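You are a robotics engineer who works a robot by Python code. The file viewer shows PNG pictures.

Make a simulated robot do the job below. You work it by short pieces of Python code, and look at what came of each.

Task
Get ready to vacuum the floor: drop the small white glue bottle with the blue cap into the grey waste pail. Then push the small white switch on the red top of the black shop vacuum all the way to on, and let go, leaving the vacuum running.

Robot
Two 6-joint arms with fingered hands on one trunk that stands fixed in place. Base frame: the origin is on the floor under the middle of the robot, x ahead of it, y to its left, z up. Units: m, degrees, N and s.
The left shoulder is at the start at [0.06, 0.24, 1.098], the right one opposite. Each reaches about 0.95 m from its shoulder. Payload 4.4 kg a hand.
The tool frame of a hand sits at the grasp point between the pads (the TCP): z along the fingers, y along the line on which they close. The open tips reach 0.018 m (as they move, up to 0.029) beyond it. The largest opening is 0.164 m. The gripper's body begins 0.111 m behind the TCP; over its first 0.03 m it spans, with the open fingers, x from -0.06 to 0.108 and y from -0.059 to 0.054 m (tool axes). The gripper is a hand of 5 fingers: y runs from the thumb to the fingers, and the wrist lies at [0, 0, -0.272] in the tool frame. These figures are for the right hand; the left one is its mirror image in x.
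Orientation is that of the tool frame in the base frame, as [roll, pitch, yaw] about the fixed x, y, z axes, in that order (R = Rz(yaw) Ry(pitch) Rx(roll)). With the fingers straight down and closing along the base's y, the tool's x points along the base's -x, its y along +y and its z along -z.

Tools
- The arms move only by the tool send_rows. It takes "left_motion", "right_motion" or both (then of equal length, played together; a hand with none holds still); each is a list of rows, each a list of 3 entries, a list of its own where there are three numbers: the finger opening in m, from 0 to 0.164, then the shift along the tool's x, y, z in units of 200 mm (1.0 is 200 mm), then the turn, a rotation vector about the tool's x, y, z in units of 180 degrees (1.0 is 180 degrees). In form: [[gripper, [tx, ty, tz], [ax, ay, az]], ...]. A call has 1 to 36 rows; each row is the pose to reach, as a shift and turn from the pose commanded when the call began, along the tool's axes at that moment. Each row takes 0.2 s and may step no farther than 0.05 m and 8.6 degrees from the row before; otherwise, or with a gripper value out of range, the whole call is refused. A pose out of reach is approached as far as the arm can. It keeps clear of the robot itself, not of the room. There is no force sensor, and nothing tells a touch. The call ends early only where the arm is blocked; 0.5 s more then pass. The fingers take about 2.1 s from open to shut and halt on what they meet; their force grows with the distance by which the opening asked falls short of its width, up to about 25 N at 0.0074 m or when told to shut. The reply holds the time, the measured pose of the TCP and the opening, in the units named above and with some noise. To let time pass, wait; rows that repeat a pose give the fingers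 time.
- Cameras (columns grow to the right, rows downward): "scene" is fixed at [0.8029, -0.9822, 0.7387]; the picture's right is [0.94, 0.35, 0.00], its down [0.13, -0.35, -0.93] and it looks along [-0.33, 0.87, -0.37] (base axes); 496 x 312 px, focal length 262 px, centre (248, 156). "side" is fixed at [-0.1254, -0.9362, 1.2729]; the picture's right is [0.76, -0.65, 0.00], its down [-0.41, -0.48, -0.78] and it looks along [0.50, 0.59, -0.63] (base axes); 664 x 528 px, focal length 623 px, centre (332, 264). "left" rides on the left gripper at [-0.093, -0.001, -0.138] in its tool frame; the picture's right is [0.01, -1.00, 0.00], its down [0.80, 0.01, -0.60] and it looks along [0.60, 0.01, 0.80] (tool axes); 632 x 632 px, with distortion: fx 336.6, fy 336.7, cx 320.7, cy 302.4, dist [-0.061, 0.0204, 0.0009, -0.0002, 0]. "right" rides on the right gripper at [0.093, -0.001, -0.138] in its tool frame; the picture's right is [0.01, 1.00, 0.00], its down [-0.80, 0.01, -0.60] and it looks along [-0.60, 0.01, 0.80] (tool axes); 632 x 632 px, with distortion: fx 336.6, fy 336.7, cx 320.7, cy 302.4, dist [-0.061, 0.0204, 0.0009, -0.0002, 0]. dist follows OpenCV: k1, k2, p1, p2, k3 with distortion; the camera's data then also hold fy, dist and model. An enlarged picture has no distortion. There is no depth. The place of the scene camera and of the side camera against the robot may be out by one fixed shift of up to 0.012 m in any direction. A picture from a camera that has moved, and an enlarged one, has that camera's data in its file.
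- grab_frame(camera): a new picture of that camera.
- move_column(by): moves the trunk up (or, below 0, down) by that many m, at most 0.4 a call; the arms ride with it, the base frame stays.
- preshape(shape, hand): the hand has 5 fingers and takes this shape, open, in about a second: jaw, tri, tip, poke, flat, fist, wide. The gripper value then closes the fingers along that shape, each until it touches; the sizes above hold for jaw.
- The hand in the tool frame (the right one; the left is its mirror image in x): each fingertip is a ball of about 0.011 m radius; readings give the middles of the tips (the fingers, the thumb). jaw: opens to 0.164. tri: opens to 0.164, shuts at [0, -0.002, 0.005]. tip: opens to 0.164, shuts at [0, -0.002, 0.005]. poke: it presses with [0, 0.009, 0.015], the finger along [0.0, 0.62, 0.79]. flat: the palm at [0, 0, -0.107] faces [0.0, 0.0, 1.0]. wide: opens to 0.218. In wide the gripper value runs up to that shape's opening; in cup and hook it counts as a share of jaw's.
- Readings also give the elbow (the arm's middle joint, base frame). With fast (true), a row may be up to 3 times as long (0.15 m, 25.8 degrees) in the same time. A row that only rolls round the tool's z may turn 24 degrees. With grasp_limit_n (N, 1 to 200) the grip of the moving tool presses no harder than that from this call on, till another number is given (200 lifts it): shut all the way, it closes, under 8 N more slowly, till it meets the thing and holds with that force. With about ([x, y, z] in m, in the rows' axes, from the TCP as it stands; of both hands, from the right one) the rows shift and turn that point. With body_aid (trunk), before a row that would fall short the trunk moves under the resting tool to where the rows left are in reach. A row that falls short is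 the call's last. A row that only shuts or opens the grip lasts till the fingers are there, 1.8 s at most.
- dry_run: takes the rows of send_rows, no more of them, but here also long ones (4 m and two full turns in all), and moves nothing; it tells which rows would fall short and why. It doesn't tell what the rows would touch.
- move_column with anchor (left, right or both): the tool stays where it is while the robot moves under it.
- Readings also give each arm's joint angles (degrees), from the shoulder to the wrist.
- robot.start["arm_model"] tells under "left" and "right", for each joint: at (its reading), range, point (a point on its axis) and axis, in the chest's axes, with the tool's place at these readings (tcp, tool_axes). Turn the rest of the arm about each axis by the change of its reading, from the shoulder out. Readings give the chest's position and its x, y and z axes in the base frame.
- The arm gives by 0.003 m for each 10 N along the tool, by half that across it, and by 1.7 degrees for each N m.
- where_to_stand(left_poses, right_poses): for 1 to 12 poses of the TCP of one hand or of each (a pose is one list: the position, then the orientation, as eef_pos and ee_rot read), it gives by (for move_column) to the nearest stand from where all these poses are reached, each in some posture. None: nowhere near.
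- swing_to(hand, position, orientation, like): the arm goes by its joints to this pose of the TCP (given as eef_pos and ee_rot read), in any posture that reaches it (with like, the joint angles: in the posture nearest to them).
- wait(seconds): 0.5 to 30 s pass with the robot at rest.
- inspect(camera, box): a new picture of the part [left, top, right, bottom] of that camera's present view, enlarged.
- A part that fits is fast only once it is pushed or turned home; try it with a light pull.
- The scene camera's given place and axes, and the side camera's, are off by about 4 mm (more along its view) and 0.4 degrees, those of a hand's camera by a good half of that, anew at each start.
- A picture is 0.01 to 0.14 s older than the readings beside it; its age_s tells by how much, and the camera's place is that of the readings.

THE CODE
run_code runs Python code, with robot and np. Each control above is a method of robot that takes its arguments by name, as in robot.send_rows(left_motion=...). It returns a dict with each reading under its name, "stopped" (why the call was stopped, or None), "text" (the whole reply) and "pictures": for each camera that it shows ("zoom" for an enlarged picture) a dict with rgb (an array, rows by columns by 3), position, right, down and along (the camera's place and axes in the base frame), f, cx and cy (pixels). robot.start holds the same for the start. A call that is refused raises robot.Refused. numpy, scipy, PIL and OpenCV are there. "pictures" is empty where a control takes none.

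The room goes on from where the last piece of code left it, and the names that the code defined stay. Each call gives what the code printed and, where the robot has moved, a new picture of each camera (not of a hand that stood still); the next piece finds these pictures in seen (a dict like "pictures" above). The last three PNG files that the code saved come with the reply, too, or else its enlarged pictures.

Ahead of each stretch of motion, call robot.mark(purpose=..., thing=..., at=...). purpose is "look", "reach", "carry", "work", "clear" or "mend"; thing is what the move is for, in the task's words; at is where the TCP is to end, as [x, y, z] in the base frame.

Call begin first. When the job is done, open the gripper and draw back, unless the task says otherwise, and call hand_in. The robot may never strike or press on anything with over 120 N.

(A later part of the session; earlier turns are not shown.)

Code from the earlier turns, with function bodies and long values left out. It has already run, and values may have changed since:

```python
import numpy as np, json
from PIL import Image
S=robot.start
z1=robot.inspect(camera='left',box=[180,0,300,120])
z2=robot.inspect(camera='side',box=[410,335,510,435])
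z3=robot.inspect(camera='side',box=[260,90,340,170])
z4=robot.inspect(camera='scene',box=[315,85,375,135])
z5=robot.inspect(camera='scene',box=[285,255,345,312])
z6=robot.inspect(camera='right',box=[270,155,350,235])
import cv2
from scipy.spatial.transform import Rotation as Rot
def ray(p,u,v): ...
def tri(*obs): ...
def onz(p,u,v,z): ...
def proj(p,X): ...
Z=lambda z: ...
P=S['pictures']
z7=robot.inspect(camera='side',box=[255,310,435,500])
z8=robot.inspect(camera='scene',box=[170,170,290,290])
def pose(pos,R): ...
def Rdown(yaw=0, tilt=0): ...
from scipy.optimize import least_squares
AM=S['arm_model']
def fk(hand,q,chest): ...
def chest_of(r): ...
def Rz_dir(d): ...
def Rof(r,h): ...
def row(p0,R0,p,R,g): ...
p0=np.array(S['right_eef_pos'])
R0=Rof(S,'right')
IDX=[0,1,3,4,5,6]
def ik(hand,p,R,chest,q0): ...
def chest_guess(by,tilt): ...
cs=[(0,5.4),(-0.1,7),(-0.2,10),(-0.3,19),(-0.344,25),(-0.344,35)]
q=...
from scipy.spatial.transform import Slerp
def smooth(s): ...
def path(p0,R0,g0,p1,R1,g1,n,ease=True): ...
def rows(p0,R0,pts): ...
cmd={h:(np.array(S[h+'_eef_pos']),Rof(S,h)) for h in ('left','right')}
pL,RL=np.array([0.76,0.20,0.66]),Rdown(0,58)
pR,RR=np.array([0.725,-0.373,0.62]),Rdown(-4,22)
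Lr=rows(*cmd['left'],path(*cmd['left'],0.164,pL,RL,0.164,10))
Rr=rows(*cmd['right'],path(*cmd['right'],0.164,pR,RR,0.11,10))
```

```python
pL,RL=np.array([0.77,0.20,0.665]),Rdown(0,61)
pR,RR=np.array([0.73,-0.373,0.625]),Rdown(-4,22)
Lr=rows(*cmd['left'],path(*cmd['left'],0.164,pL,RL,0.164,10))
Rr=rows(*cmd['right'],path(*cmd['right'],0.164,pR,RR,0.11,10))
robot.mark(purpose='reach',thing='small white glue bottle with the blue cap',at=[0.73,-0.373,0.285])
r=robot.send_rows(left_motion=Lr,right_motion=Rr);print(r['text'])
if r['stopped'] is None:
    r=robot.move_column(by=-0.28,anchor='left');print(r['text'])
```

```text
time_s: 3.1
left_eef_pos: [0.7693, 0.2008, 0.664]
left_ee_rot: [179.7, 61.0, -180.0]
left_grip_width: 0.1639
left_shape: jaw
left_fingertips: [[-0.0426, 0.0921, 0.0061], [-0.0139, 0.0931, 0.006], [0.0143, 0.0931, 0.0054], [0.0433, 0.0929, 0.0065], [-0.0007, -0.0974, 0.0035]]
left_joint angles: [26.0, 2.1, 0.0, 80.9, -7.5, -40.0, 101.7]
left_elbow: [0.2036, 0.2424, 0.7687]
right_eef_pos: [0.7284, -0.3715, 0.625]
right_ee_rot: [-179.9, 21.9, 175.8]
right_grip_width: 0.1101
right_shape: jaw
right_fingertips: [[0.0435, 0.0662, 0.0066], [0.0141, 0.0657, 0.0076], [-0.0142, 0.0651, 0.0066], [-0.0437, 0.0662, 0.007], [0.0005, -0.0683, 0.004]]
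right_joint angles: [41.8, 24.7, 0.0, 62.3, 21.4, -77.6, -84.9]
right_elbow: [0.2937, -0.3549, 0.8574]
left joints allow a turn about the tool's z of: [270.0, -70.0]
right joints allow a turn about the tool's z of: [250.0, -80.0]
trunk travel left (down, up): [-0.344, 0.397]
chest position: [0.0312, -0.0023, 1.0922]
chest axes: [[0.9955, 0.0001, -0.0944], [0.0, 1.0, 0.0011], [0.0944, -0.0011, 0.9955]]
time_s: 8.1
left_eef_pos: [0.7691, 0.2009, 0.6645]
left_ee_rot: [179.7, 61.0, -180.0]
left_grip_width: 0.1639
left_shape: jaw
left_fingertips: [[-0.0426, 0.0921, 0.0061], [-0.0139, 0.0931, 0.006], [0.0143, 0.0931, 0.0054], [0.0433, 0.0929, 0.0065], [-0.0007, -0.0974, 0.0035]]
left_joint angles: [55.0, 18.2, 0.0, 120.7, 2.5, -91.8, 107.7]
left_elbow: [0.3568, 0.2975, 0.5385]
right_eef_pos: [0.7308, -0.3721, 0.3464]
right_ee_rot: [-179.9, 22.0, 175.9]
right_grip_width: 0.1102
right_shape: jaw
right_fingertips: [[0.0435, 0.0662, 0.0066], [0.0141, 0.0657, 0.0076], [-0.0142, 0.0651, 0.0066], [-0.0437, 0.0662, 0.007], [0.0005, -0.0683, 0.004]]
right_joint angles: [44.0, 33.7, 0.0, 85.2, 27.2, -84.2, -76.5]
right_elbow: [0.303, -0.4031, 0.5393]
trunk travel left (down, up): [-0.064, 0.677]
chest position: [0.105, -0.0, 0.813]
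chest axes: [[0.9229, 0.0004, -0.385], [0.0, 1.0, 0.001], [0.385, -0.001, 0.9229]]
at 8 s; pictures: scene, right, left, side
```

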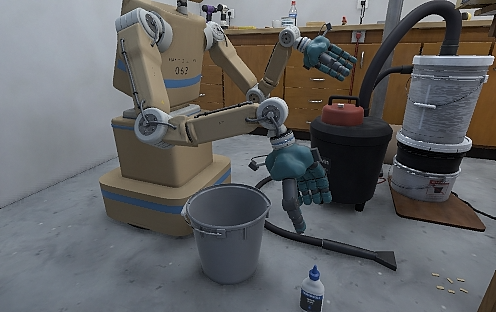

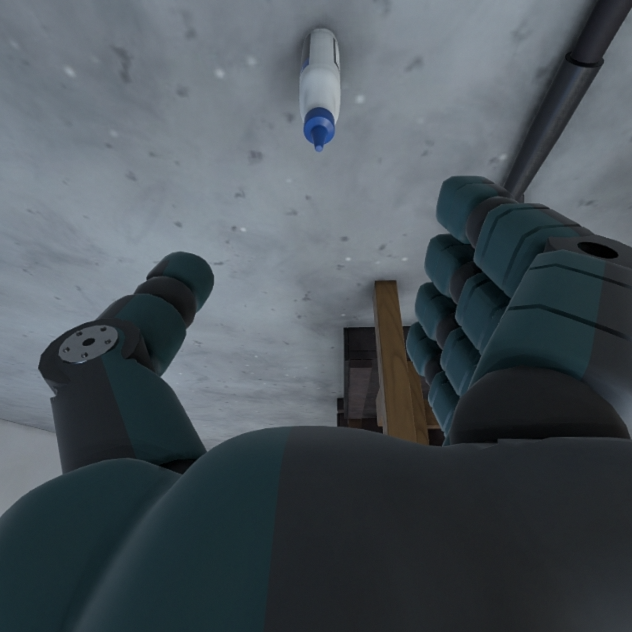

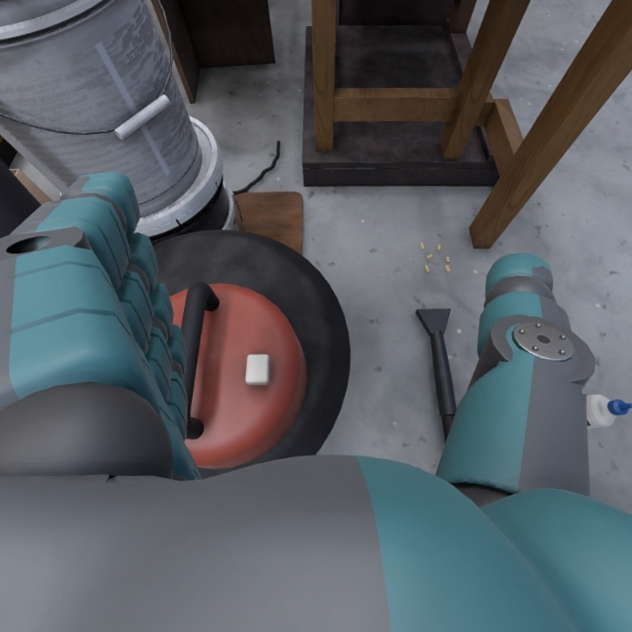

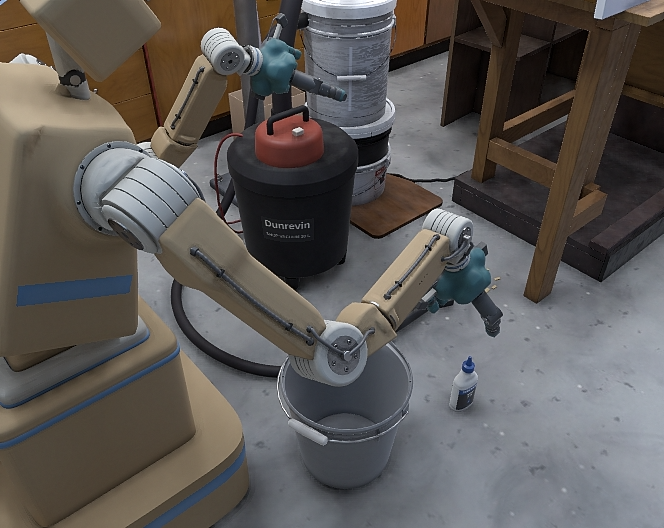

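```python
st=r
za=robot.inspect(camera='right',box=[250,20,390,160])
zb=robot.inspect(camera='left',box=[205,320,310,425])
zc=robot.inspect(camera='scene',box=[230,130,350,240])
# pail rim fit from start zooms
rimS=[(153,190),(175,118),(230,76),(330,53),(400,58),(495,130),(520,200),(500,270),(440,320),(350,343),(260,328),(185,275)]
rimC=[(135,92),(165,54),(245,35),(310,47),(330,125),(290,146),(230,153),(165,137)]
rimR=[(266,40),(277,78),(300,108),(345,133),(440,97),(462,56),(472,10)]
def res(x):
    out=[]
    for p,L in ((Z(z7),rimS),(Z(z8),rimC),(P['right'],rimR)):
        out+=[np.linalg.norm(onz(p,u,v,x[2])[:2]-x[:2])-x[3] for u,v in L]
    return out
s=least_squares(res,[0.46,-0.29,0.27,0.135]);print(s.x,np.round(s.fun,3))
s2=least_squares(lambda x:[np.linalg.norm(onz(P['right'],u,v,s.x[2])[:2]-x[:2])-x[2] for u,v in rimR],[.46,-.29,.13]);print(s2.x)
```

```text
[ 0.4631 -0.2881  0.2564  0.1401] [-0.005 -0.001 -0.002 -0.002  0.005  0.     0.003  0.007  0.007  0.006
  0.003 -0.002 -0.006  0.001  0.004  0.003  0.004  0.003 -0.002 -0.006
 -0.002 -0.003 -0.008 -0.009 -0.     0.     0.002]
[ 0.4551 -0.2866  0.1406]
at 8 s; pictures: 145_zoom.png, 146_zoom.png, 147_zoom.png
```

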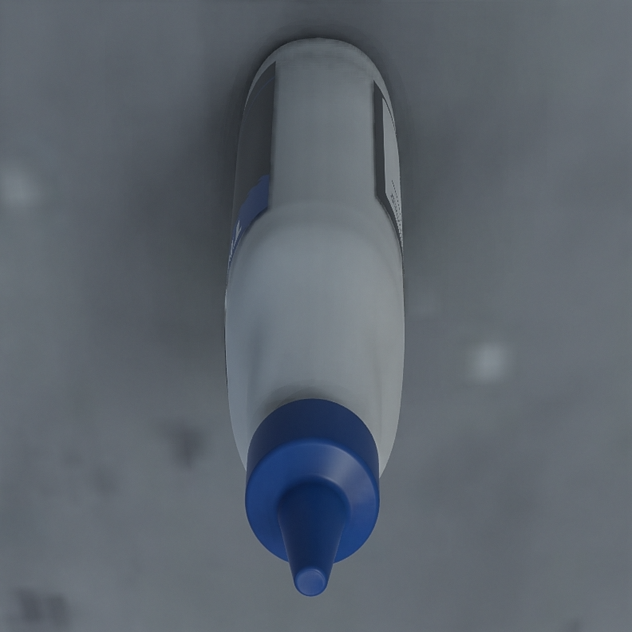

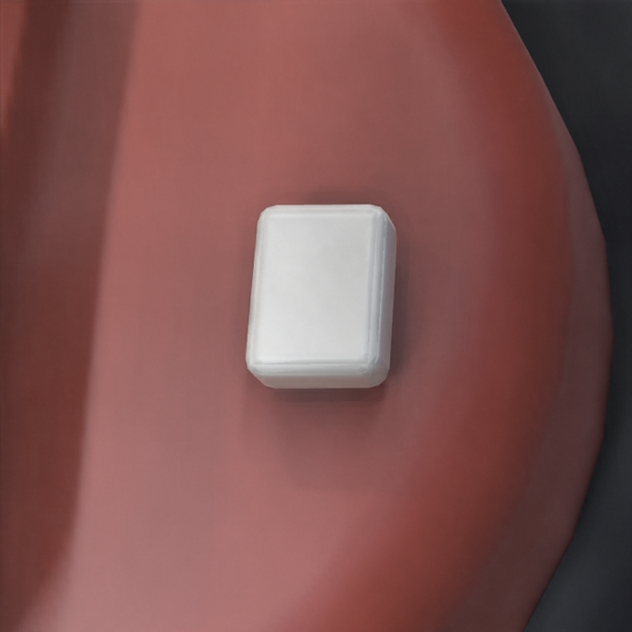

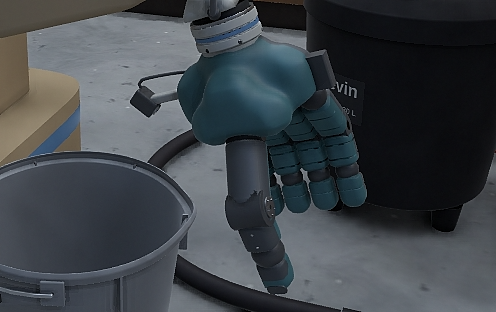

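```python
print('tip',tri((Z(za),311,581),(Z(z6),293,487)), tri((Z(za),311,581),(Z(z6),293,487),(Z(z2),386,115),(Z(z5),250,57)))
for z in (0.16,0.165,0.17): print(z,onz(Z(za),311,581,z),onz(Z(z6),293,487,z))
print('cap',onz(Z(za),313,500,0.141),onz(Z(z6),297,449,0.141))
print('base near',onz(Z(za),319,39,0.003),onz(Z(z6),315,174,0.003))
print('label',[onz(Z(za),u,v,0.012) for u,v in [(275,62),(374,82)]],[onz(Z(za),u,v,0.09) for u,v in [(268,208),(376,198)]])
print('sides',[onz(Z(za),u,v,0.095) for u,v in [(224,320),(405,320)]])
print('switch',tri((Z(zb),318,287),(Z(z1),324,165)), tri((Z(zb),318,287),(Z(z1),324,165),(Z(z3),319,262),(Z(z4),222,121)))
c1=chest_of(st)
T,TR,pts=fk('right',st['right_joint angles'],c1);print(T,st['right_eef_pos'],pts[1])
def chest2(dz,tilt):
    return np.array([0.105+0.254*(np.sin(np.radians(tilt))-0.385),0,0.813+dz]),Rot.from_euler('y',tilt,degrees=True).as_matrix()
for dz,tl in [(0,22.6),(-0.04,25),(-0.04,33),(-0.064,27),(-0.064,40)]:
    for tilt in (18,22,26):
        qq,e,a=ik('right',np.array([0.768,-0.376,0.085]),Rdown(-4,tilt),chest2(dz,tl),st['right_joint angles']);print('grasp',dz,tl,tilt,qq.round(0),round(e,3),round(a,1))
    qq,e,a=ik('left',pL,RL,chest2(dz,tl),st['left_joint angles']);print('  left',qq.round(0),round(e,3),round(a,1))
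```

```text
tip (array([ 0.7626, -0.3754,  0.1831]), [0.0009, 0.0009]) (array([ 0.7757, -0.3771,  0.1675]), [0.0023, 0.0064, 0.0063, 0.0058])
0.16 [ 0.778  -0.3776  0.16  ] [ 0.7722 -0.3753  0.16  ]
0.165 [ 0.7746 -0.3773  0.165 ] [ 0.7701 -0.3751  0.165 ]
0.17 [ 0.7713 -0.377   0.17  ] [ 0.7681 -0.3749  0.17  ]
cap [ 0.7713 -0.3769  0.141 ] [ 0.769  -0.3747  0.141 ]
base near [ 0.7363 -0.3742  0.003 ] [ 0.7347 -0.3728  0.003 ]
label [array([ 0.7372, -0.3851,  0.012 ]), array([ 0.7427, -0.3609,  0.012 ])] [array([ 0.736 , -0.3848,  0.09  ]), array([ 0.7355, -0.3613,  0.09  ])]
sides [array([ 0.7556, -0.3965,  0.095 ]), array([ 0.758 , -0.3554,  0.095 ])]
switch (array([0.7686, 0.263 , 0.4977]), [0.0007, 0.0007]) (array([0.7714, 0.2584, 0.5155]), [0.0068, 0.0043, 0.0046, 0.0074])
[ 0.7236 -0.37    0.3563] [0.7308, -0.3721, 0.3464] [ 0.1313 -0.2395  0.809 ]
grasp 0 22.6 18 [ 63.  21.   0.  10.  26. -29. -98.] 0.036 5.9
grasp 0 22.6 22 [  62.   21.    0.   10.   28.  -26. -100.] 0.032 4.5
grasp 0 22.6 26 [  61.   20.    0.   10.   30.  -22. -102.] 0.028 3.3
  left [ 55.  18.   0. 119.   2. -90. 107.] 0.0 0.0
grasp -0.04 25 18 [ 68.  23.   0.  10.  28. -36. -99.] 0.011 2.2
grasp -0.04 25 22 [  67.   23.    0.   10.   29.  -33. -101.] 0.005 0.9
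grasp -0.04 25 26 [ 62.  23.   0.  17.  29. -32. -99.] 0.0 0.0
  left [ 62.  21.   0. 121.   5. -97. 109.] 0.0 0.0
grasp -0.04 33 18 [ 65.  26.   0.  30.  26. -47. -93.] 0.0 0.0
grasp -0.04 33 22 [ 60.  26.   0.  37.  25. -45. -91.] 0.0 0.0
grasp -0.04 33 26 [ 57.  26.   0.  42.  24. -42. -89.] 0.0 0.0
  left [  68.   25.    0.  127.    6. -101.  112.] 0.0 0.0
grasp -0.064 27 18 [ 65.  25.   0.  24.  26. -47. -95.] 0.0 0.0
grasp -0.064 27 22 [ 59.  25.   0.  34.  24. -46. -92.] 0.0 0.0
grasp -0.064 27 26 [ 55.  24.   0.  40.  23. -44. -90.] 0.0 0.0
  left [  67.   24.    0.  122.    7. -101.  111.] 0.0 0.0
grasp -0.064 40 18 [ 61.  30.   0.  52.  25. -58. -86.] 0.0 0.0
grasp -0.064 40 22 [ 58.  30.   0.  56.  24. -54. -85.] 0.0 0.0
grasp -0.064 40 26 [ 55.  29.   0.  59.  23. -50. -83.] 0.0 0.0
  left [  77.   31.    0.  132.   10. -108.  115.] 0.0 0.0
at 8 s; pictures: none, as the robot has not moved
```

```python
r=robot.move_column(by=-0.06,anchor='left');print(r['text']);st=r
cmd['right']=(np.array(r['right_eef_pos']),Rof(r,'right'))
from scipy.interpolate import CubicSpline, PchipInterpolator
def spline(keys,n,ease=0.5):
    # keys: list of (p,R,g); returns n points, evenly spaced by combined path length, with soft ends
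    Ps=np.array([k[0] for k in keys],float);Rs=Rot.from_matrix([k[1] for k in keys]);G=np.array([k[2] for k in keys],float)
    d=[max(np.linalg.norm(Ps[i+1]-Ps[i])/0.05,np.degrees((Rs[i].inv()*Rs[i+1]).magnitude())/8.6,1e-3) for i in range(len(keys)-1)]
    t=np.r_[0,np.cumsum(d)];t/=t[-1]
    fp=PchipInterpolator(t,Ps);sl=Slerp(t,Rs);out=[]
    for i in range(1,n+1):
        s=i/n;s=min(1,(1-ease)*s+ease*smooth(s))
        out.append((fp(s),sl(s).as_matrix(),float(np.interp(s,t,G))))
    return out
RG=Rdown(-3.5,20);pG=np.array([0.771,-0.375,0.082])
pts=spline([(*cmd['right'],0.11),(np.array([0.768,-0.375,0.215]),RG,0.105),(pG,RG,0.095)],9)
for p,R,g in pts: print(p,round(g,3))
print(robot.dry_run(right_motion=rows(*cmd['right'],pts))['text'])
```

```text
time_s: 10.2
left_eef_pos: [0.7701, 0.2, 0.6653]
left_ee_rot: [179.7, 61.0, -180.0]
left_grip_width: 0.1639
left_shape: jaw
left_fingertips: [[-0.0426, 0.0921, 0.0061], [-0.0139, 0.0931, 0.006], [0.0143, 0.0931, 0.0054], [0.0433, 0.0929, 0.0065], [-0.0007, -0.0974, 0.0035]]
left_joint angles: [67.8, 25.7, 0.0, 125.3, 8.1, -103.5, 112.3]
left_elbow: [0.418, 0.3189, 0.516]
right_eef_pos: [0.7297, -0.3717, 0.2871]
right_ee_rot: [179.9, 22.0, 175.9]
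right_grip_width: 0.1102
right_shape: jaw
right_fingertips: [[0.0435, 0.0662, 0.0066], [0.0141, 0.0657, 0.0076], [-0.0142, 0.0651, 0.0066], [-0.0437, 0.0662, 0.007], [0.0005, -0.0683, 0.004]]
right_joint angles: [45.5, 37.6, 0.0, 91.0, 29.8, -85.4, -73.3]
right_elbow: [0.3061, -0.4194, 0.4738]
trunk travel left (down, up): [-0.004, 0.737]
chest position: [0.129, -0.0014, 0.7521]
chest axes: [[0.8802, 0.0005, -0.4746], [0.0, 1.0, 0.001], [0.4746, -0.0009, 0.8802]]
[ 0.7398 -0.3726  0.2739] 0.109
[ 0.753  -0.3738  0.255 ] 0.108
[ 0.7647 -0.3748  0.2316] 0.106
[ 0.7685 -0.375   0.2049] 0.104
[ 0.7696 -0.375   0.1764] 0.102
[ 0.7703 -0.375   0.1479] 0.1
[ 0.7708 -0.375   0.1213] 0.098
[ 0.771  -0.375   0.0986] 0.096
[ 0.771 -0.375  0.082] 0.095
every row is in reach
right fingertips at the last pose, as now bent (base frame): [[0.736, -0.308, 0.06], [0.763, -0.309, 0.07], [0.789, -0.311, 0.08], [0.817, -0.312, 0.09], [0.767, -0.445, 0.078]]
at 10 s; pictures: scene, right, side
```

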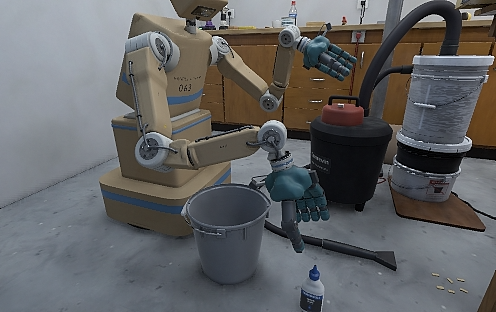

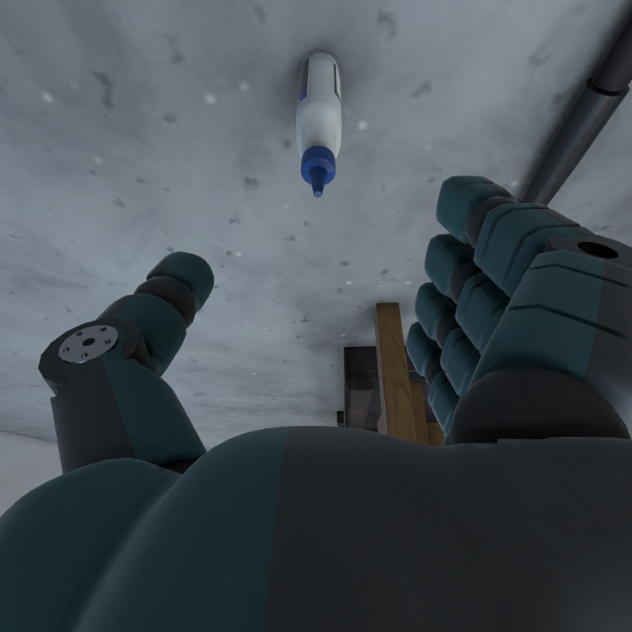

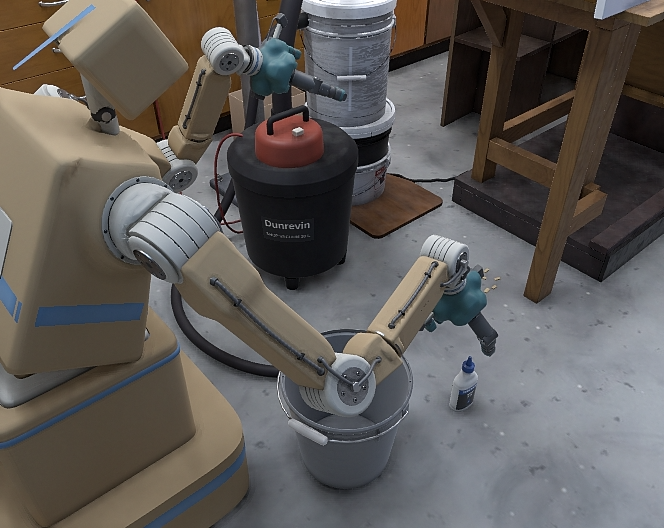

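```python
robot.mark(purpose='reach',thing='small white glue bottle with the blue cap',at=[float(x) for x in pG])
r=robot.send_rows(right_motion=rows(*cmd['right'],pts));print(r['text']);st=r
cmd['right']=(pG,RG)
zd=robot.inspect(camera='scene',box=[220,170,380,312])
```

```text
time_s: 12.5
left_eef_pos: [0.7696, 0.2006, 0.6646]
left_ee_rot: [179.8, 61.0, -180.0]
left_grip_width: 0.1639
left_shape: jaw
left_fingertips: [[-0.0426, 0.0921, 0.0061], [-0.0139, 0.0931, 0.006], [0.0143, 0.0931, 0.0054], [0.0433, 0.0929, 0.0065], [-0.0007, -0.0974, 0.0035]]
left_joint angles: [67.8, 25.6, 0.0, 125.4, 8.0, -103.5, 112.2]
left_elbow: [0.4202, 0.3213, 0.5148]
right_eef_pos: [0.7704, -0.375, 0.0802]
right_ee_rot: [179.9, 19.9, 176.6]
right_grip_width: 0.0938
right_shape: jaw
right_fingertips: [[0.0435, 0.0592, 0.0077], [0.0142, 0.0588, 0.0069], [-0.0141, 0.0586, 0.0074], [-0.043, 0.0587, 0.008], [0.0006, -0.0608, 0.0027]]
right_joint angles: [58.8, 25.5, 0.0, 37.9, 24.2, -50.4, -91.2]
right_elbow: [0.375, -0.3349, 0.4789]
right joints allow a turn about the tool's z of: [260.0, -80.0]
trunk travel left (down, up): [-0.004, 0.737]
chest position: [0.1294, -0.0012, 0.752]
chest axes: [[0.8799, 0.0003, -0.4751], [0.0, 1.0, 0.0007], [0.4751, -0.0007, 0.8799]]
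at 12 s; pictures: scene, right, side, 152_zoom.png
```

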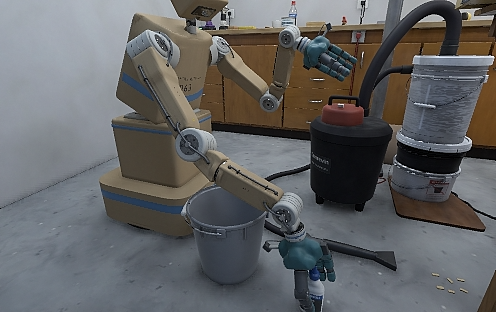

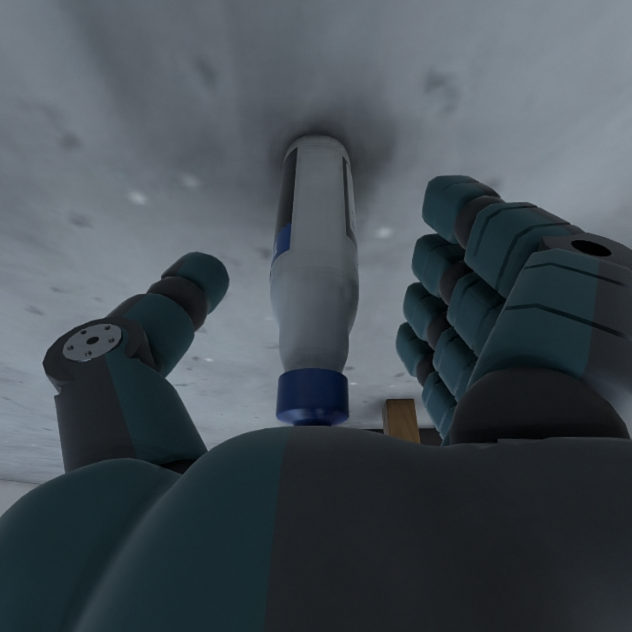

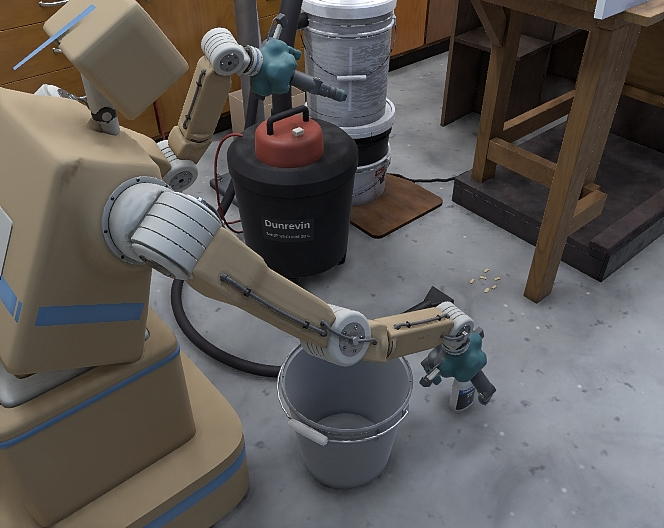

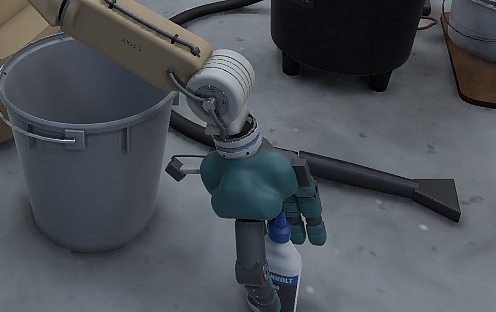

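```python
r=robot.send_rows(right_motion=[[0.02,[0,0,0],[0,0,0]]]);print(r['text']);st=r
c2=chest_of(r)
for p,tilt,yaw in [([0.46,-0.287,0.38],10,-3.5),([0.465,-0.287,0.25],0,-3.5),([0.465,-0.287,0.25],10,-3.5),([0.47,-0.287,0.2],0,-3.5),([0.47,-0.287,0.2],10,-3.5),([0.6,-0.33,0.38],15,-3.5)]:
    qq,e,a=ik('right',np.array(p),Rdown(yaw,tilt),c2,r['right_joint angles']);print(p,tilt,qq.round(0),round(e,3),round(a,1),fk('right',qq,c2)[2][3])
```

```text
time_s: 15.0
left_eef_pos: [0.7697, 0.2007, 0.6643]
left_ee_rot: [179.8, 61.0, -180.0]
left_grip_width: 0.1639
left_shape: jaw
left_fingertips: [[-0.0426, 0.0921, 0.0061], [-0.0139, 0.0931, 0.006], [0.0143, 0.0931, 0.0054], [0.0433, 0.0929, 0.0065], [-0.0007, -0.0974, 0.0035]]
left_joint angles: [67.8, 25.7, 0.0, 125.4, 8.0, -103.5, 112.3]
left_elbow: [0.4202, 0.3213, 0.5148]
right_eef_pos: [0.7686, -0.376, 0.0802]
right_ee_rot: [179.9, 19.7, 176.3]
right_grip_width: 0.0348
right_shape: jaw
right_fingertips: [[0.0428, 0.0265, 0.0078], [0.0143, 0.0261, 0.0071], [-0.0137, 0.0262, 0.0075], [-0.0428, 0.0257, 0.0073], [-0.0004, -0.0328, 0.003]]
right_joint angles: [58.9, 25.5, 0.0, 37.5, 24.4, -50.3, -91.4]
right_elbow: [0.3766, -0.3328, 0.4798]
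right joints allow a turn about the tool's z of: [260.0, -80.0]
trunk travel left (down, up): [-0.004, 0.737]
chest position: [0.1296, -0.0001, 0.7508]
chest axes: [[0.8798, 0.0004, -0.4753], [0.0, 1.0, 0.0008], [0.4753, -0.0007, 0.8798]]
[0.46, -0.287, 0.38] 10 [  26.   46.    0.  142.   47. -115.  -43.] 0.001 0.7 [ 0.2005 -0.4823  0.4887]
[0.465, -0.287, 0.25] 0 [  24.   25.    0.  121.   26. -113.  -67.] 0.0 0.0 [ 0.1684 -0.3798  0.4176]
[0.465, -0.287, 0.25] 10 [  17.   24.    0.  128.   19. -104.  -68.] 0.0 0.0 [ 0.1198 -0.3754  0.4165]
[0.47, -0.287, 0.2] 0 [  23.   21.    0.  114.   20. -106.  -72.] 0.0 0.0 [ 0.1562 -0.3576  0.4086]
[0.47, -0.287, 0.2] 10 [ 15.  19.   0. 120.  15. -96. -73.] 0.0 0.0 [ 0.1075 -0.3511  0.4087]
[0.6, -0.33, 0.38] 15 [  39.   46.    0.  119.   43. -107.  -56.] 0.0 0.0 [ 0.2719 -0.469   0.4998]
at 15 s; pictures: scene, right, side
```

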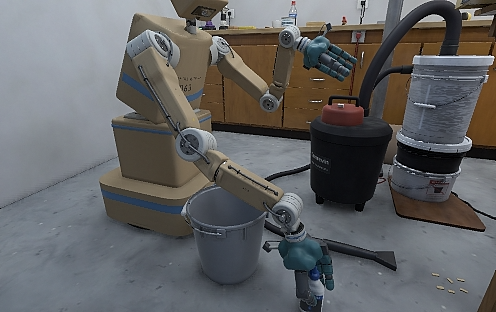

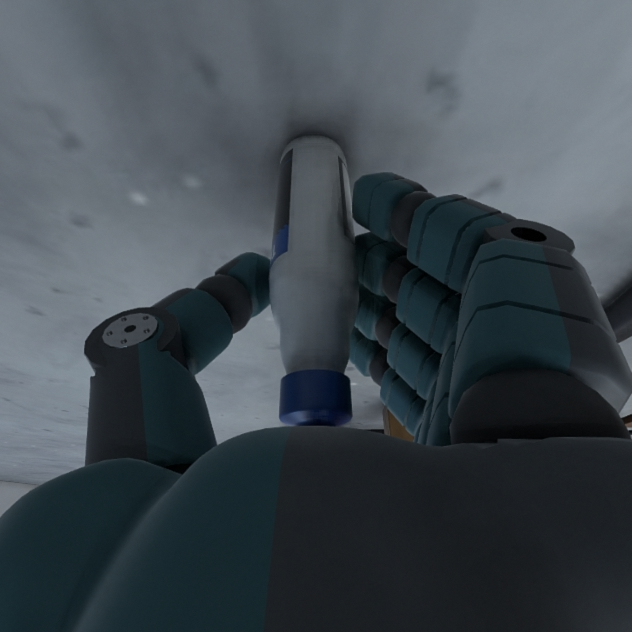

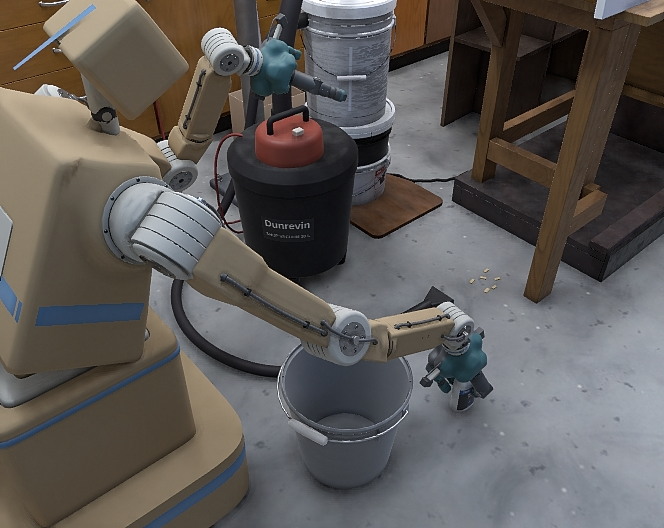

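```python
g=0.02
keys=[(pG,RG,g),([0.771,-0.375,0.20],Rdown(-3.5,20),g),([0.72,-0.36,0.335],Rdown(-3.5,18),g),([0.62,-0.33,0.38],Rdown(-3.5,16),g),([0.52,-0.30,0.365],Rdown(-3.5,13),g),([0.474,-0.288,0.28],Rdown(-3.5,10),g),([0.467,-0.286,0.195],Rdown(-3.5,8),g)]
pts=spline(keys,20)
q=r['right_joint angles']
for p,R,_ in pts:
    q,e,a=ik('right',p,R,c2,q);print(p,q.round(0),round(e,3))
print(robot.dry_run(right_motion=rows(*cmd['right'],pts))['text'])
```

```text
[ 0.771  -0.375   0.1015] [ 59.  26.   0.  40.  24. -52. -91.] 0.0
[ 0.771  -0.375   0.1254] [ 57.  27.   0.  47.  24. -58. -88.] 0.0
[ 0.771 -0.375  0.153] [ 55.  28.   0.  55.  24. -63. -86.] 0.0
[ 0.771  -0.375   0.1836] [ 54.  30.   0.  61.  25. -68. -85.] 0.0
[ 0.77   -0.3747  0.217 ] [ 54.  31.   0.  67.  26. -74. -83.] 0.0
[ 0.7617 -0.3723  0.2554] [ 53.  34.   0.  75.  27. -81. -80.] 0.0
[ 0.7464 -0.3678  0.2943] [ 52.  36.   0.  83.  29. -88. -77.] 0.0
[ 0.7267 -0.362   0.327 ] [ 50.  38.   0.  90.  32. -93. -73.] 0.0
[ 0.7015 -0.3545  0.3505] [ 48.  40.   0.  98.  35. -98. -70.] 0.0
[ 0.6634 -0.343   0.3706] [  45.   43.    0.  107.   38. -103.  -64.] 0.0
[ 0.6226 -0.3308  0.38  ] [  41.   44.    0.  116.   41. -106.  -59.] 0.0
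[ 0.5815 -0.3183  0.3777] [  37.   45.    0.  123.   41. -109.  -55.] 0.0
[ 0.5413 -0.3061  0.3712] [  33.   44.    0.  129.   41. -111.  -52.] 0.0
[ 0.513  -0.2981  0.3608] [  29.   41.    0.  133.   39. -112.  -52.] 0.0
[ 0.4916 -0.2925  0.3319] [  25.   36.    0.  133.   33. -112.  -56.] 0.0
[ 0.4774 -0.2889  0.2957] [  21.   30.    0.  131.   26. -110.  -62.] 0.0
[ 0.472  -0.2874  0.2656] [  19.   26.    0.  128.   22. -106.  -66.] 0.0
[ 0.469  -0.2866  0.2387] [  18.   23.    0.  125.   19. -103.  -70.] 0.0
[ 0.4674 -0.2861  0.2148] [  17.   20.    0.  122.   17. -100.  -72.] 0.0
[ 0.467 -0.286  0.195] [ 16.  19.   0. 119.  15. -97. -74.] 0.0
every row is in reach
right fingertips at the last pose, as now bent (base frame): [[0.426, -0.258, 0.181], [0.454, -0.26, 0.185], [0.482, -0.262, 0.189], [0.511, -0.263, 0.193], [0.464, -0.32, 0.191]]
at 15 s; pictures: scene, side
```

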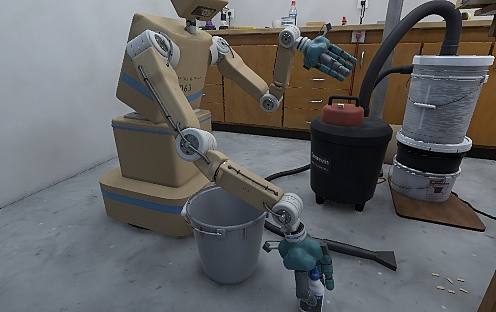

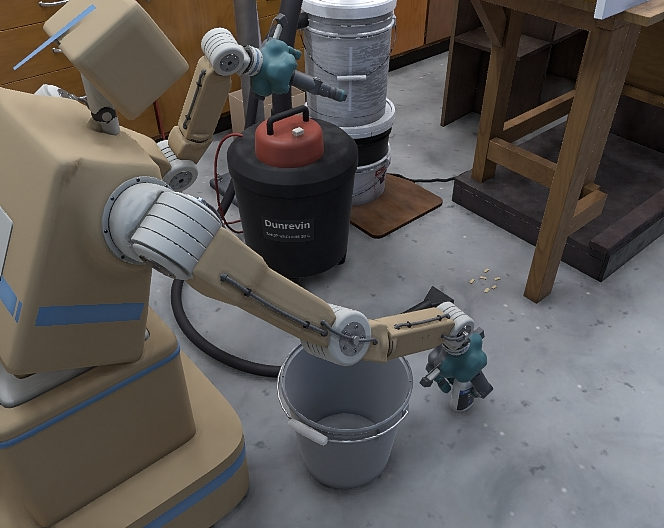

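```python
robot.mark(purpose='carry',thing='small white glue bottle with the blue cap',at=[0.467,-0.286,0.195])
r=robot.send_rows(right_motion=rows(*cmd['right'],pts));print(r['text']);st=r
cmd['right']=(pts[-1][0],pts[-1][1])
```

```text
time_s: 19.5
left_eef_pos: [0.7696, 0.2009, 0.6645]
left_ee_rot: [179.8, 61.0, -180.0]
left_grip_width: 0.1639
left_shape: jaw
left_fingertips: [[-0.0426, 0.0921, 0.0061], [-0.0139, 0.0931, 0.006], [0.0143, 0.0931, 0.0054], [0.0433, 0.0929, 0.0065], [-0.0007, -0.0974, 0.0035]]
left_joint angles: [67.7, 25.6, 0.0, 125.1, 8.0, -103.2, 112.2]
left_elbow: [0.4202, 0.3213, 0.5148]
right_eef_pos: [0.4637, -0.2855, 0.1944]
right_ee_rot: [179.7, 8.0, 176.7]
right_grip_width: 0.0348
right_shape: jaw
right_fingertips: [[0.0428, 0.0265, 0.0078], [0.0143, 0.0261, 0.0071], [-0.0137, 0.0262, 0.0075], [-0.0428, 0.0257, 0.0073], [-0.0004, -0.0328, 0.003]]
right_joint angles: [15.3, 19.2, 0.0, 120.6, 15.5, -98.0, -73.3]
right_elbow: [0.1088, -0.3533, 0.4075]
right joints allow a turn about the tool's z of: [240.0, -90.0]
trunk travel left (down, up): [-0.004, 0.737]
chest position: [0.1272, -0.0002, 0.7505]
chest axes: [[0.8809, 0.0003, -0.4733], [0.0, 1.0, 0.0006], [0.4733, -0.0005, 0.8809]]
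at 19 s; pictures: scene, right, side
```

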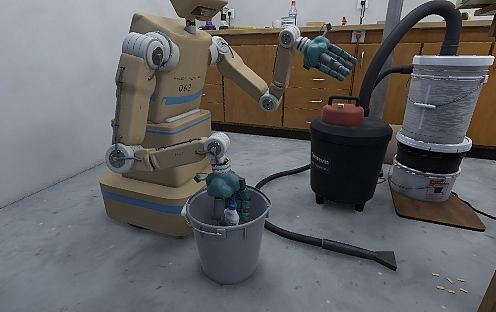

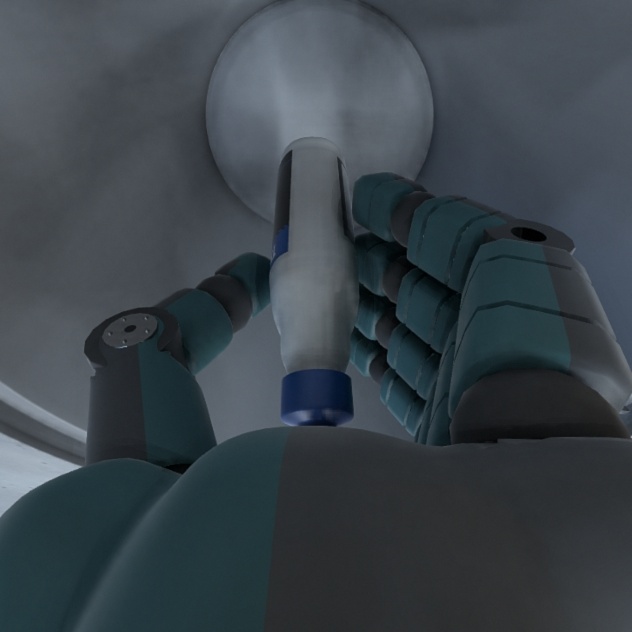

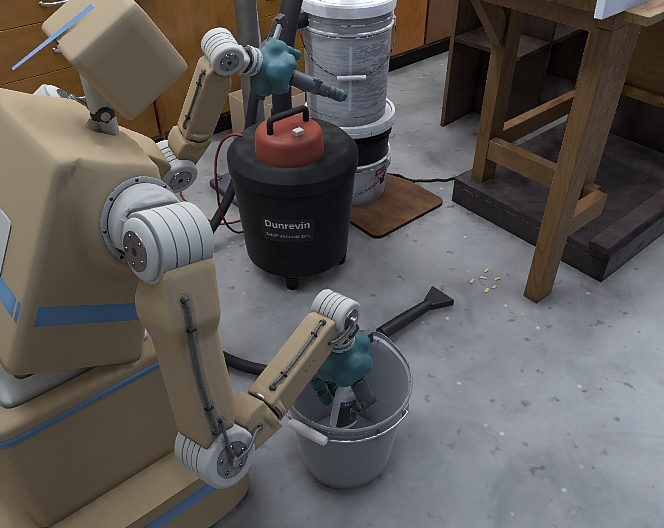

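```python
robot.mark(purpose='clear',thing='small white glue bottle with the blue cap',at=[0.467,-0.286,0.40])
r=robot.send_rows(right_motion=[[0.08,[0,0,0],[0,0,0]]]);print(r['text']);st=r
```

```text
time_s: 21.6
left_eef_pos: [0.7697, 0.201, 0.6643]
left_ee_rot: [179.8, 61.0, -179.9]
left_grip_width: 0.1639
left_shape: jaw
left_fingertips: [[-0.0426, 0.0921, 0.0061], [-0.0139, 0.0931, 0.006], [0.0143, 0.0931, 0.0054], [0.0433, 0.0929, 0.0065], [-0.0007, -0.0974, 0.0035]]
left_joint angles: [67.7, 25.6, 0.0, 125.1, 8.0, -103.2, 112.2]
left_elbow: [0.415, 0.3182, 0.5169]
right_eef_pos: [0.4645, -0.2867, 0.1933]
right_ee_rot: [179.8, 8.0, 176.7]
right_grip_width: 0.0789
right_shape: jaw
right_fingertips: [[0.0429, 0.051, 0.0074], [0.0141, 0.0507, 0.0069], [-0.0138, 0.0511, 0.0067], [-0.0436, 0.0512, 0.0071], [0.0002, -0.0542, 0.0027]]
right_joint angles: [15.4, 19.2, 0.0, 120.4, 15.5, -97.9, -73.3]
right_elbow: [0.1088, -0.3533, 0.4075]
right joints allow a turn about the tool's z of: [240.0, -90.0]
trunk travel left (down, up): [-0.004, 0.737]
chest position: [0.1271, -0.0001, 0.7505]
chest axes: [[0.8809, 0.0002, -0.4732], [0.0, 1.0, 0.0005], [0.4732, -0.0004, 0.8809]]
at 22 s; pictures: scene, right, side
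```

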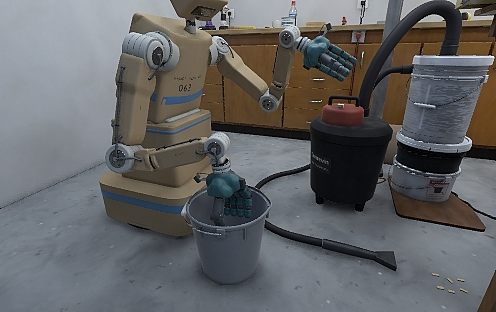

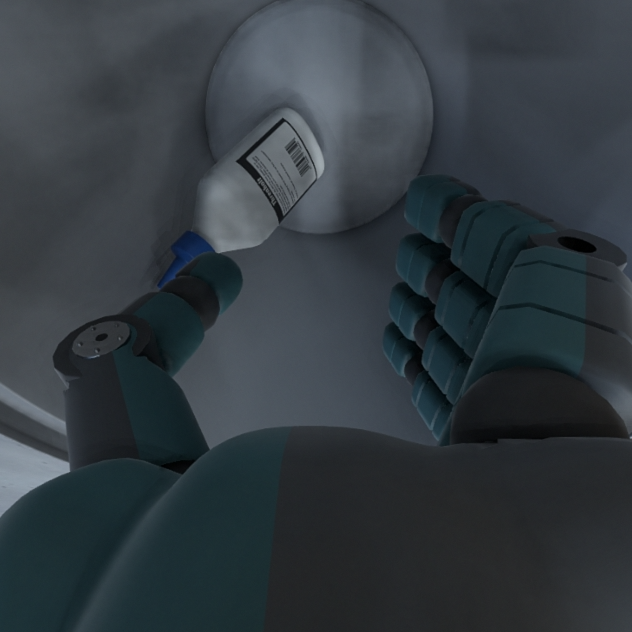

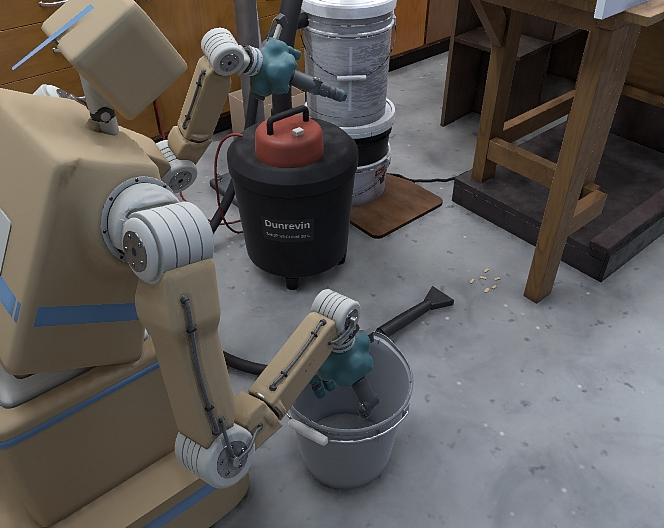

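```python
robot.mark(purpose='clear',thing='grey waste pail',at=[0.465,-0.286,0.355])
r=robot.move_column(by=0.16,anchor='left');print(r['text']);st=r
ze=robot.inspect(camera='side',box=[255,95,335,175])
zf=robot.inspect(camera='scene',box=[325,90,365,120])
zg=robot.inspect(camera='left',box=[205,320,310,425])
```

```text
time_s: 24.7
left_eef_pos: [0.7687, 0.2018, 0.663]
left_ee_rot: [179.8, 61.0, -180.0]
left_grip_width: 0.1639
left_shape: jaw
left_fingertips: [[-0.0426, 0.0921, 0.0061], [-0.0139, 0.0931, 0.006], [0.0143, 0.0931, 0.0054], [0.0433, 0.0929, 0.0065], [-0.0007, -0.0974, 0.0035]]
left_joint angles: [39.7, 9.2, 0.0, 109.7, -2.6, -73.0, 102.7]
left_elbow: [0.2736, 0.2696, 0.5997]
right_eef_pos: [0.4646, -0.288, 0.354]
right_ee_rot: [179.8, 8.0, 176.7]
right_grip_width: 0.0789
right_shape: jaw
right_fingertips: [[0.0429, 0.051, 0.0074], [0.0141, 0.0507, 0.0069], [-0.0138, 0.0511, 0.0067], [-0.0436, 0.0512, 0.0071], [0.0002, -0.0542, 0.0027]]
right_joint angles: [11.7, 14.1, 0.0, 110.7, 12.5, -98.5, -78.5]
right_elbow: [0.1042, -0.3283, 0.5622]
trunk travel left (down, up): [-0.164, 0.577]
chest position: [0.0712, -0.0008, 0.9106]
chest axes: [[0.966, 0.0001, -0.2584], [0.0, 1.0, 0.0006], [0.2584, -0.0005, 0.966]]
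at 25 s; pictures: scene, right, side, 163_zoom.png, 164_zoom.png, 165_zoom.png
```

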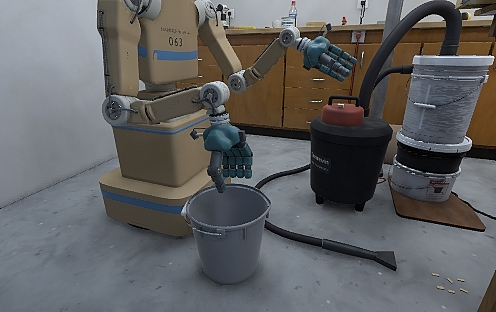

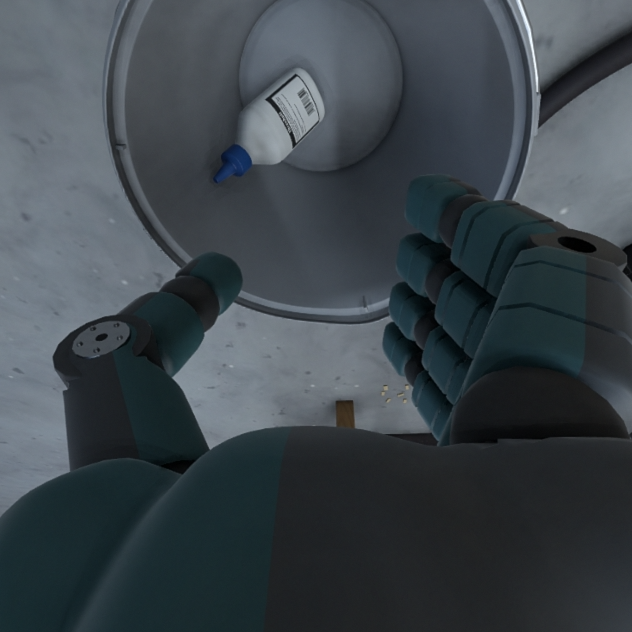

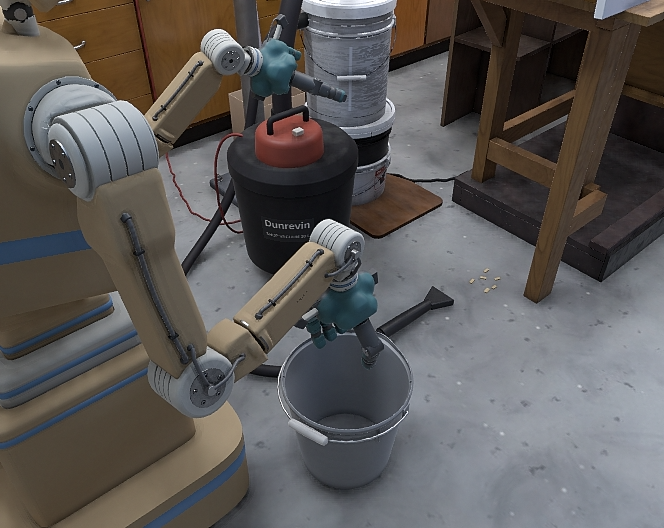

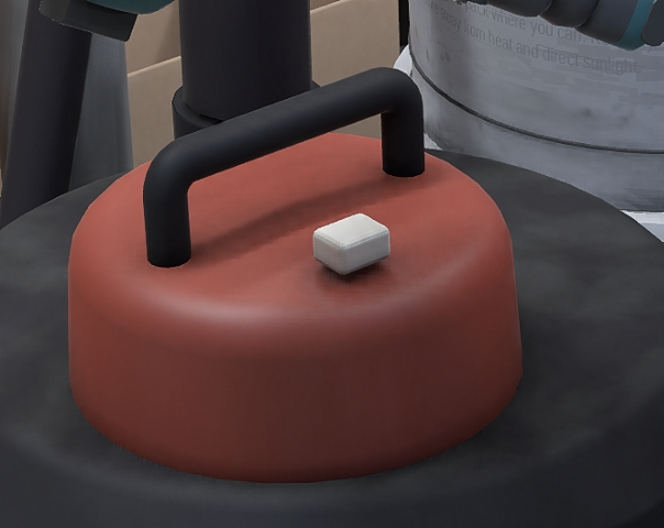

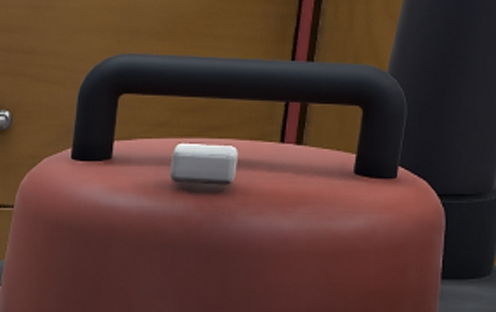

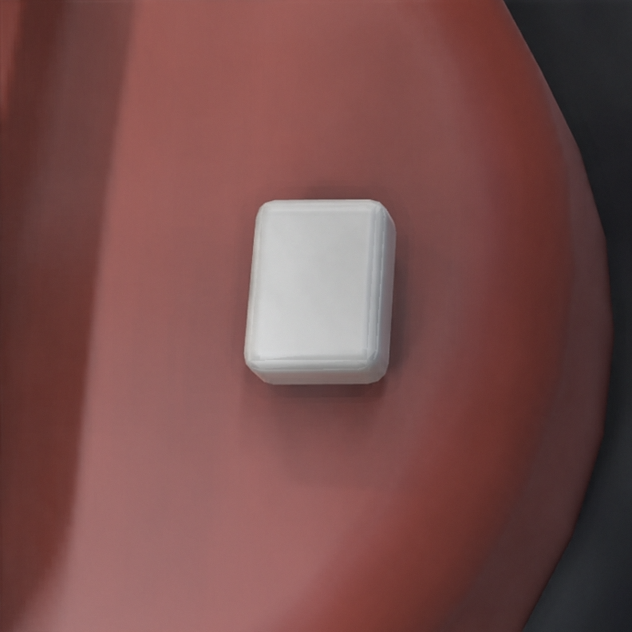

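```python
zh=robot.inspect(camera='scene',box=[332,99,348,111])
zi=robot.inspect(camera='side',box=[288,124,308,141])
views={'l0':(Z(z1),(330,170)),'l1':(Z(zg),(318,287)),'side':(Z(ze),(351,240)),'scene':(Z(zf),(204,162))}
cont={}
tiles=[]
for k,(p,seed) in views.items():
    im=p['rgb'].astype(float)
    ratio=(im[...,1]+1)/(im[...,0]+1)
    m=(ratio>0.8).astype(np.uint8)
    n,lab=cv2.connectedComponents(m);mm=(lab==lab[seed[1],seed[0]]).astype(np.uint8)
    c=max(cv2.findContours(mm,cv2.RETR_EXTERNAL,cv2.CHAIN_APPROX_NONE)[0],key=len)[:,0,:].astype(float)
    cont[k]=c+0.5
    x0,y0=c.min(0);x1,y1=c.max(0);cx,cy=(x0+x1)/2,(y0+y1)/2;h=max(x1-x0,y1-y0)*0.7
    t=p['rgb'].copy();
    for u,v in c[::2]: t[int(v),int(u)]=[0,255,0]
    tiles.append(np.array(Image.fromarray(t).crop((int(cx-h),int(cy-h),int(cx+h),int(cy+h))).resize((450,450),Image.BICUBIC)))
    print(k,x0,x1,y0,y1)
Image.fromarray(np.vstack([np.hstack(tiles[:2]),np.hstack(tiles[2:])])).save('sw.png')
Image.fromarray(Z(zh)['rgb']).save('sw_scene.png');Image.fromarray(Z(zi)['rgb']).save('sw_side.png')
```

```text
l0 256.0 411.0 62.0 280.0
l1 244.0 395.0 199.0 383.0
side 313.0 389.0 213.0 274.0
scene 170.0 237.0 143.0 189.0
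at 25 s; pictures: sw.png, sw_scene.png, sw_side.png
```

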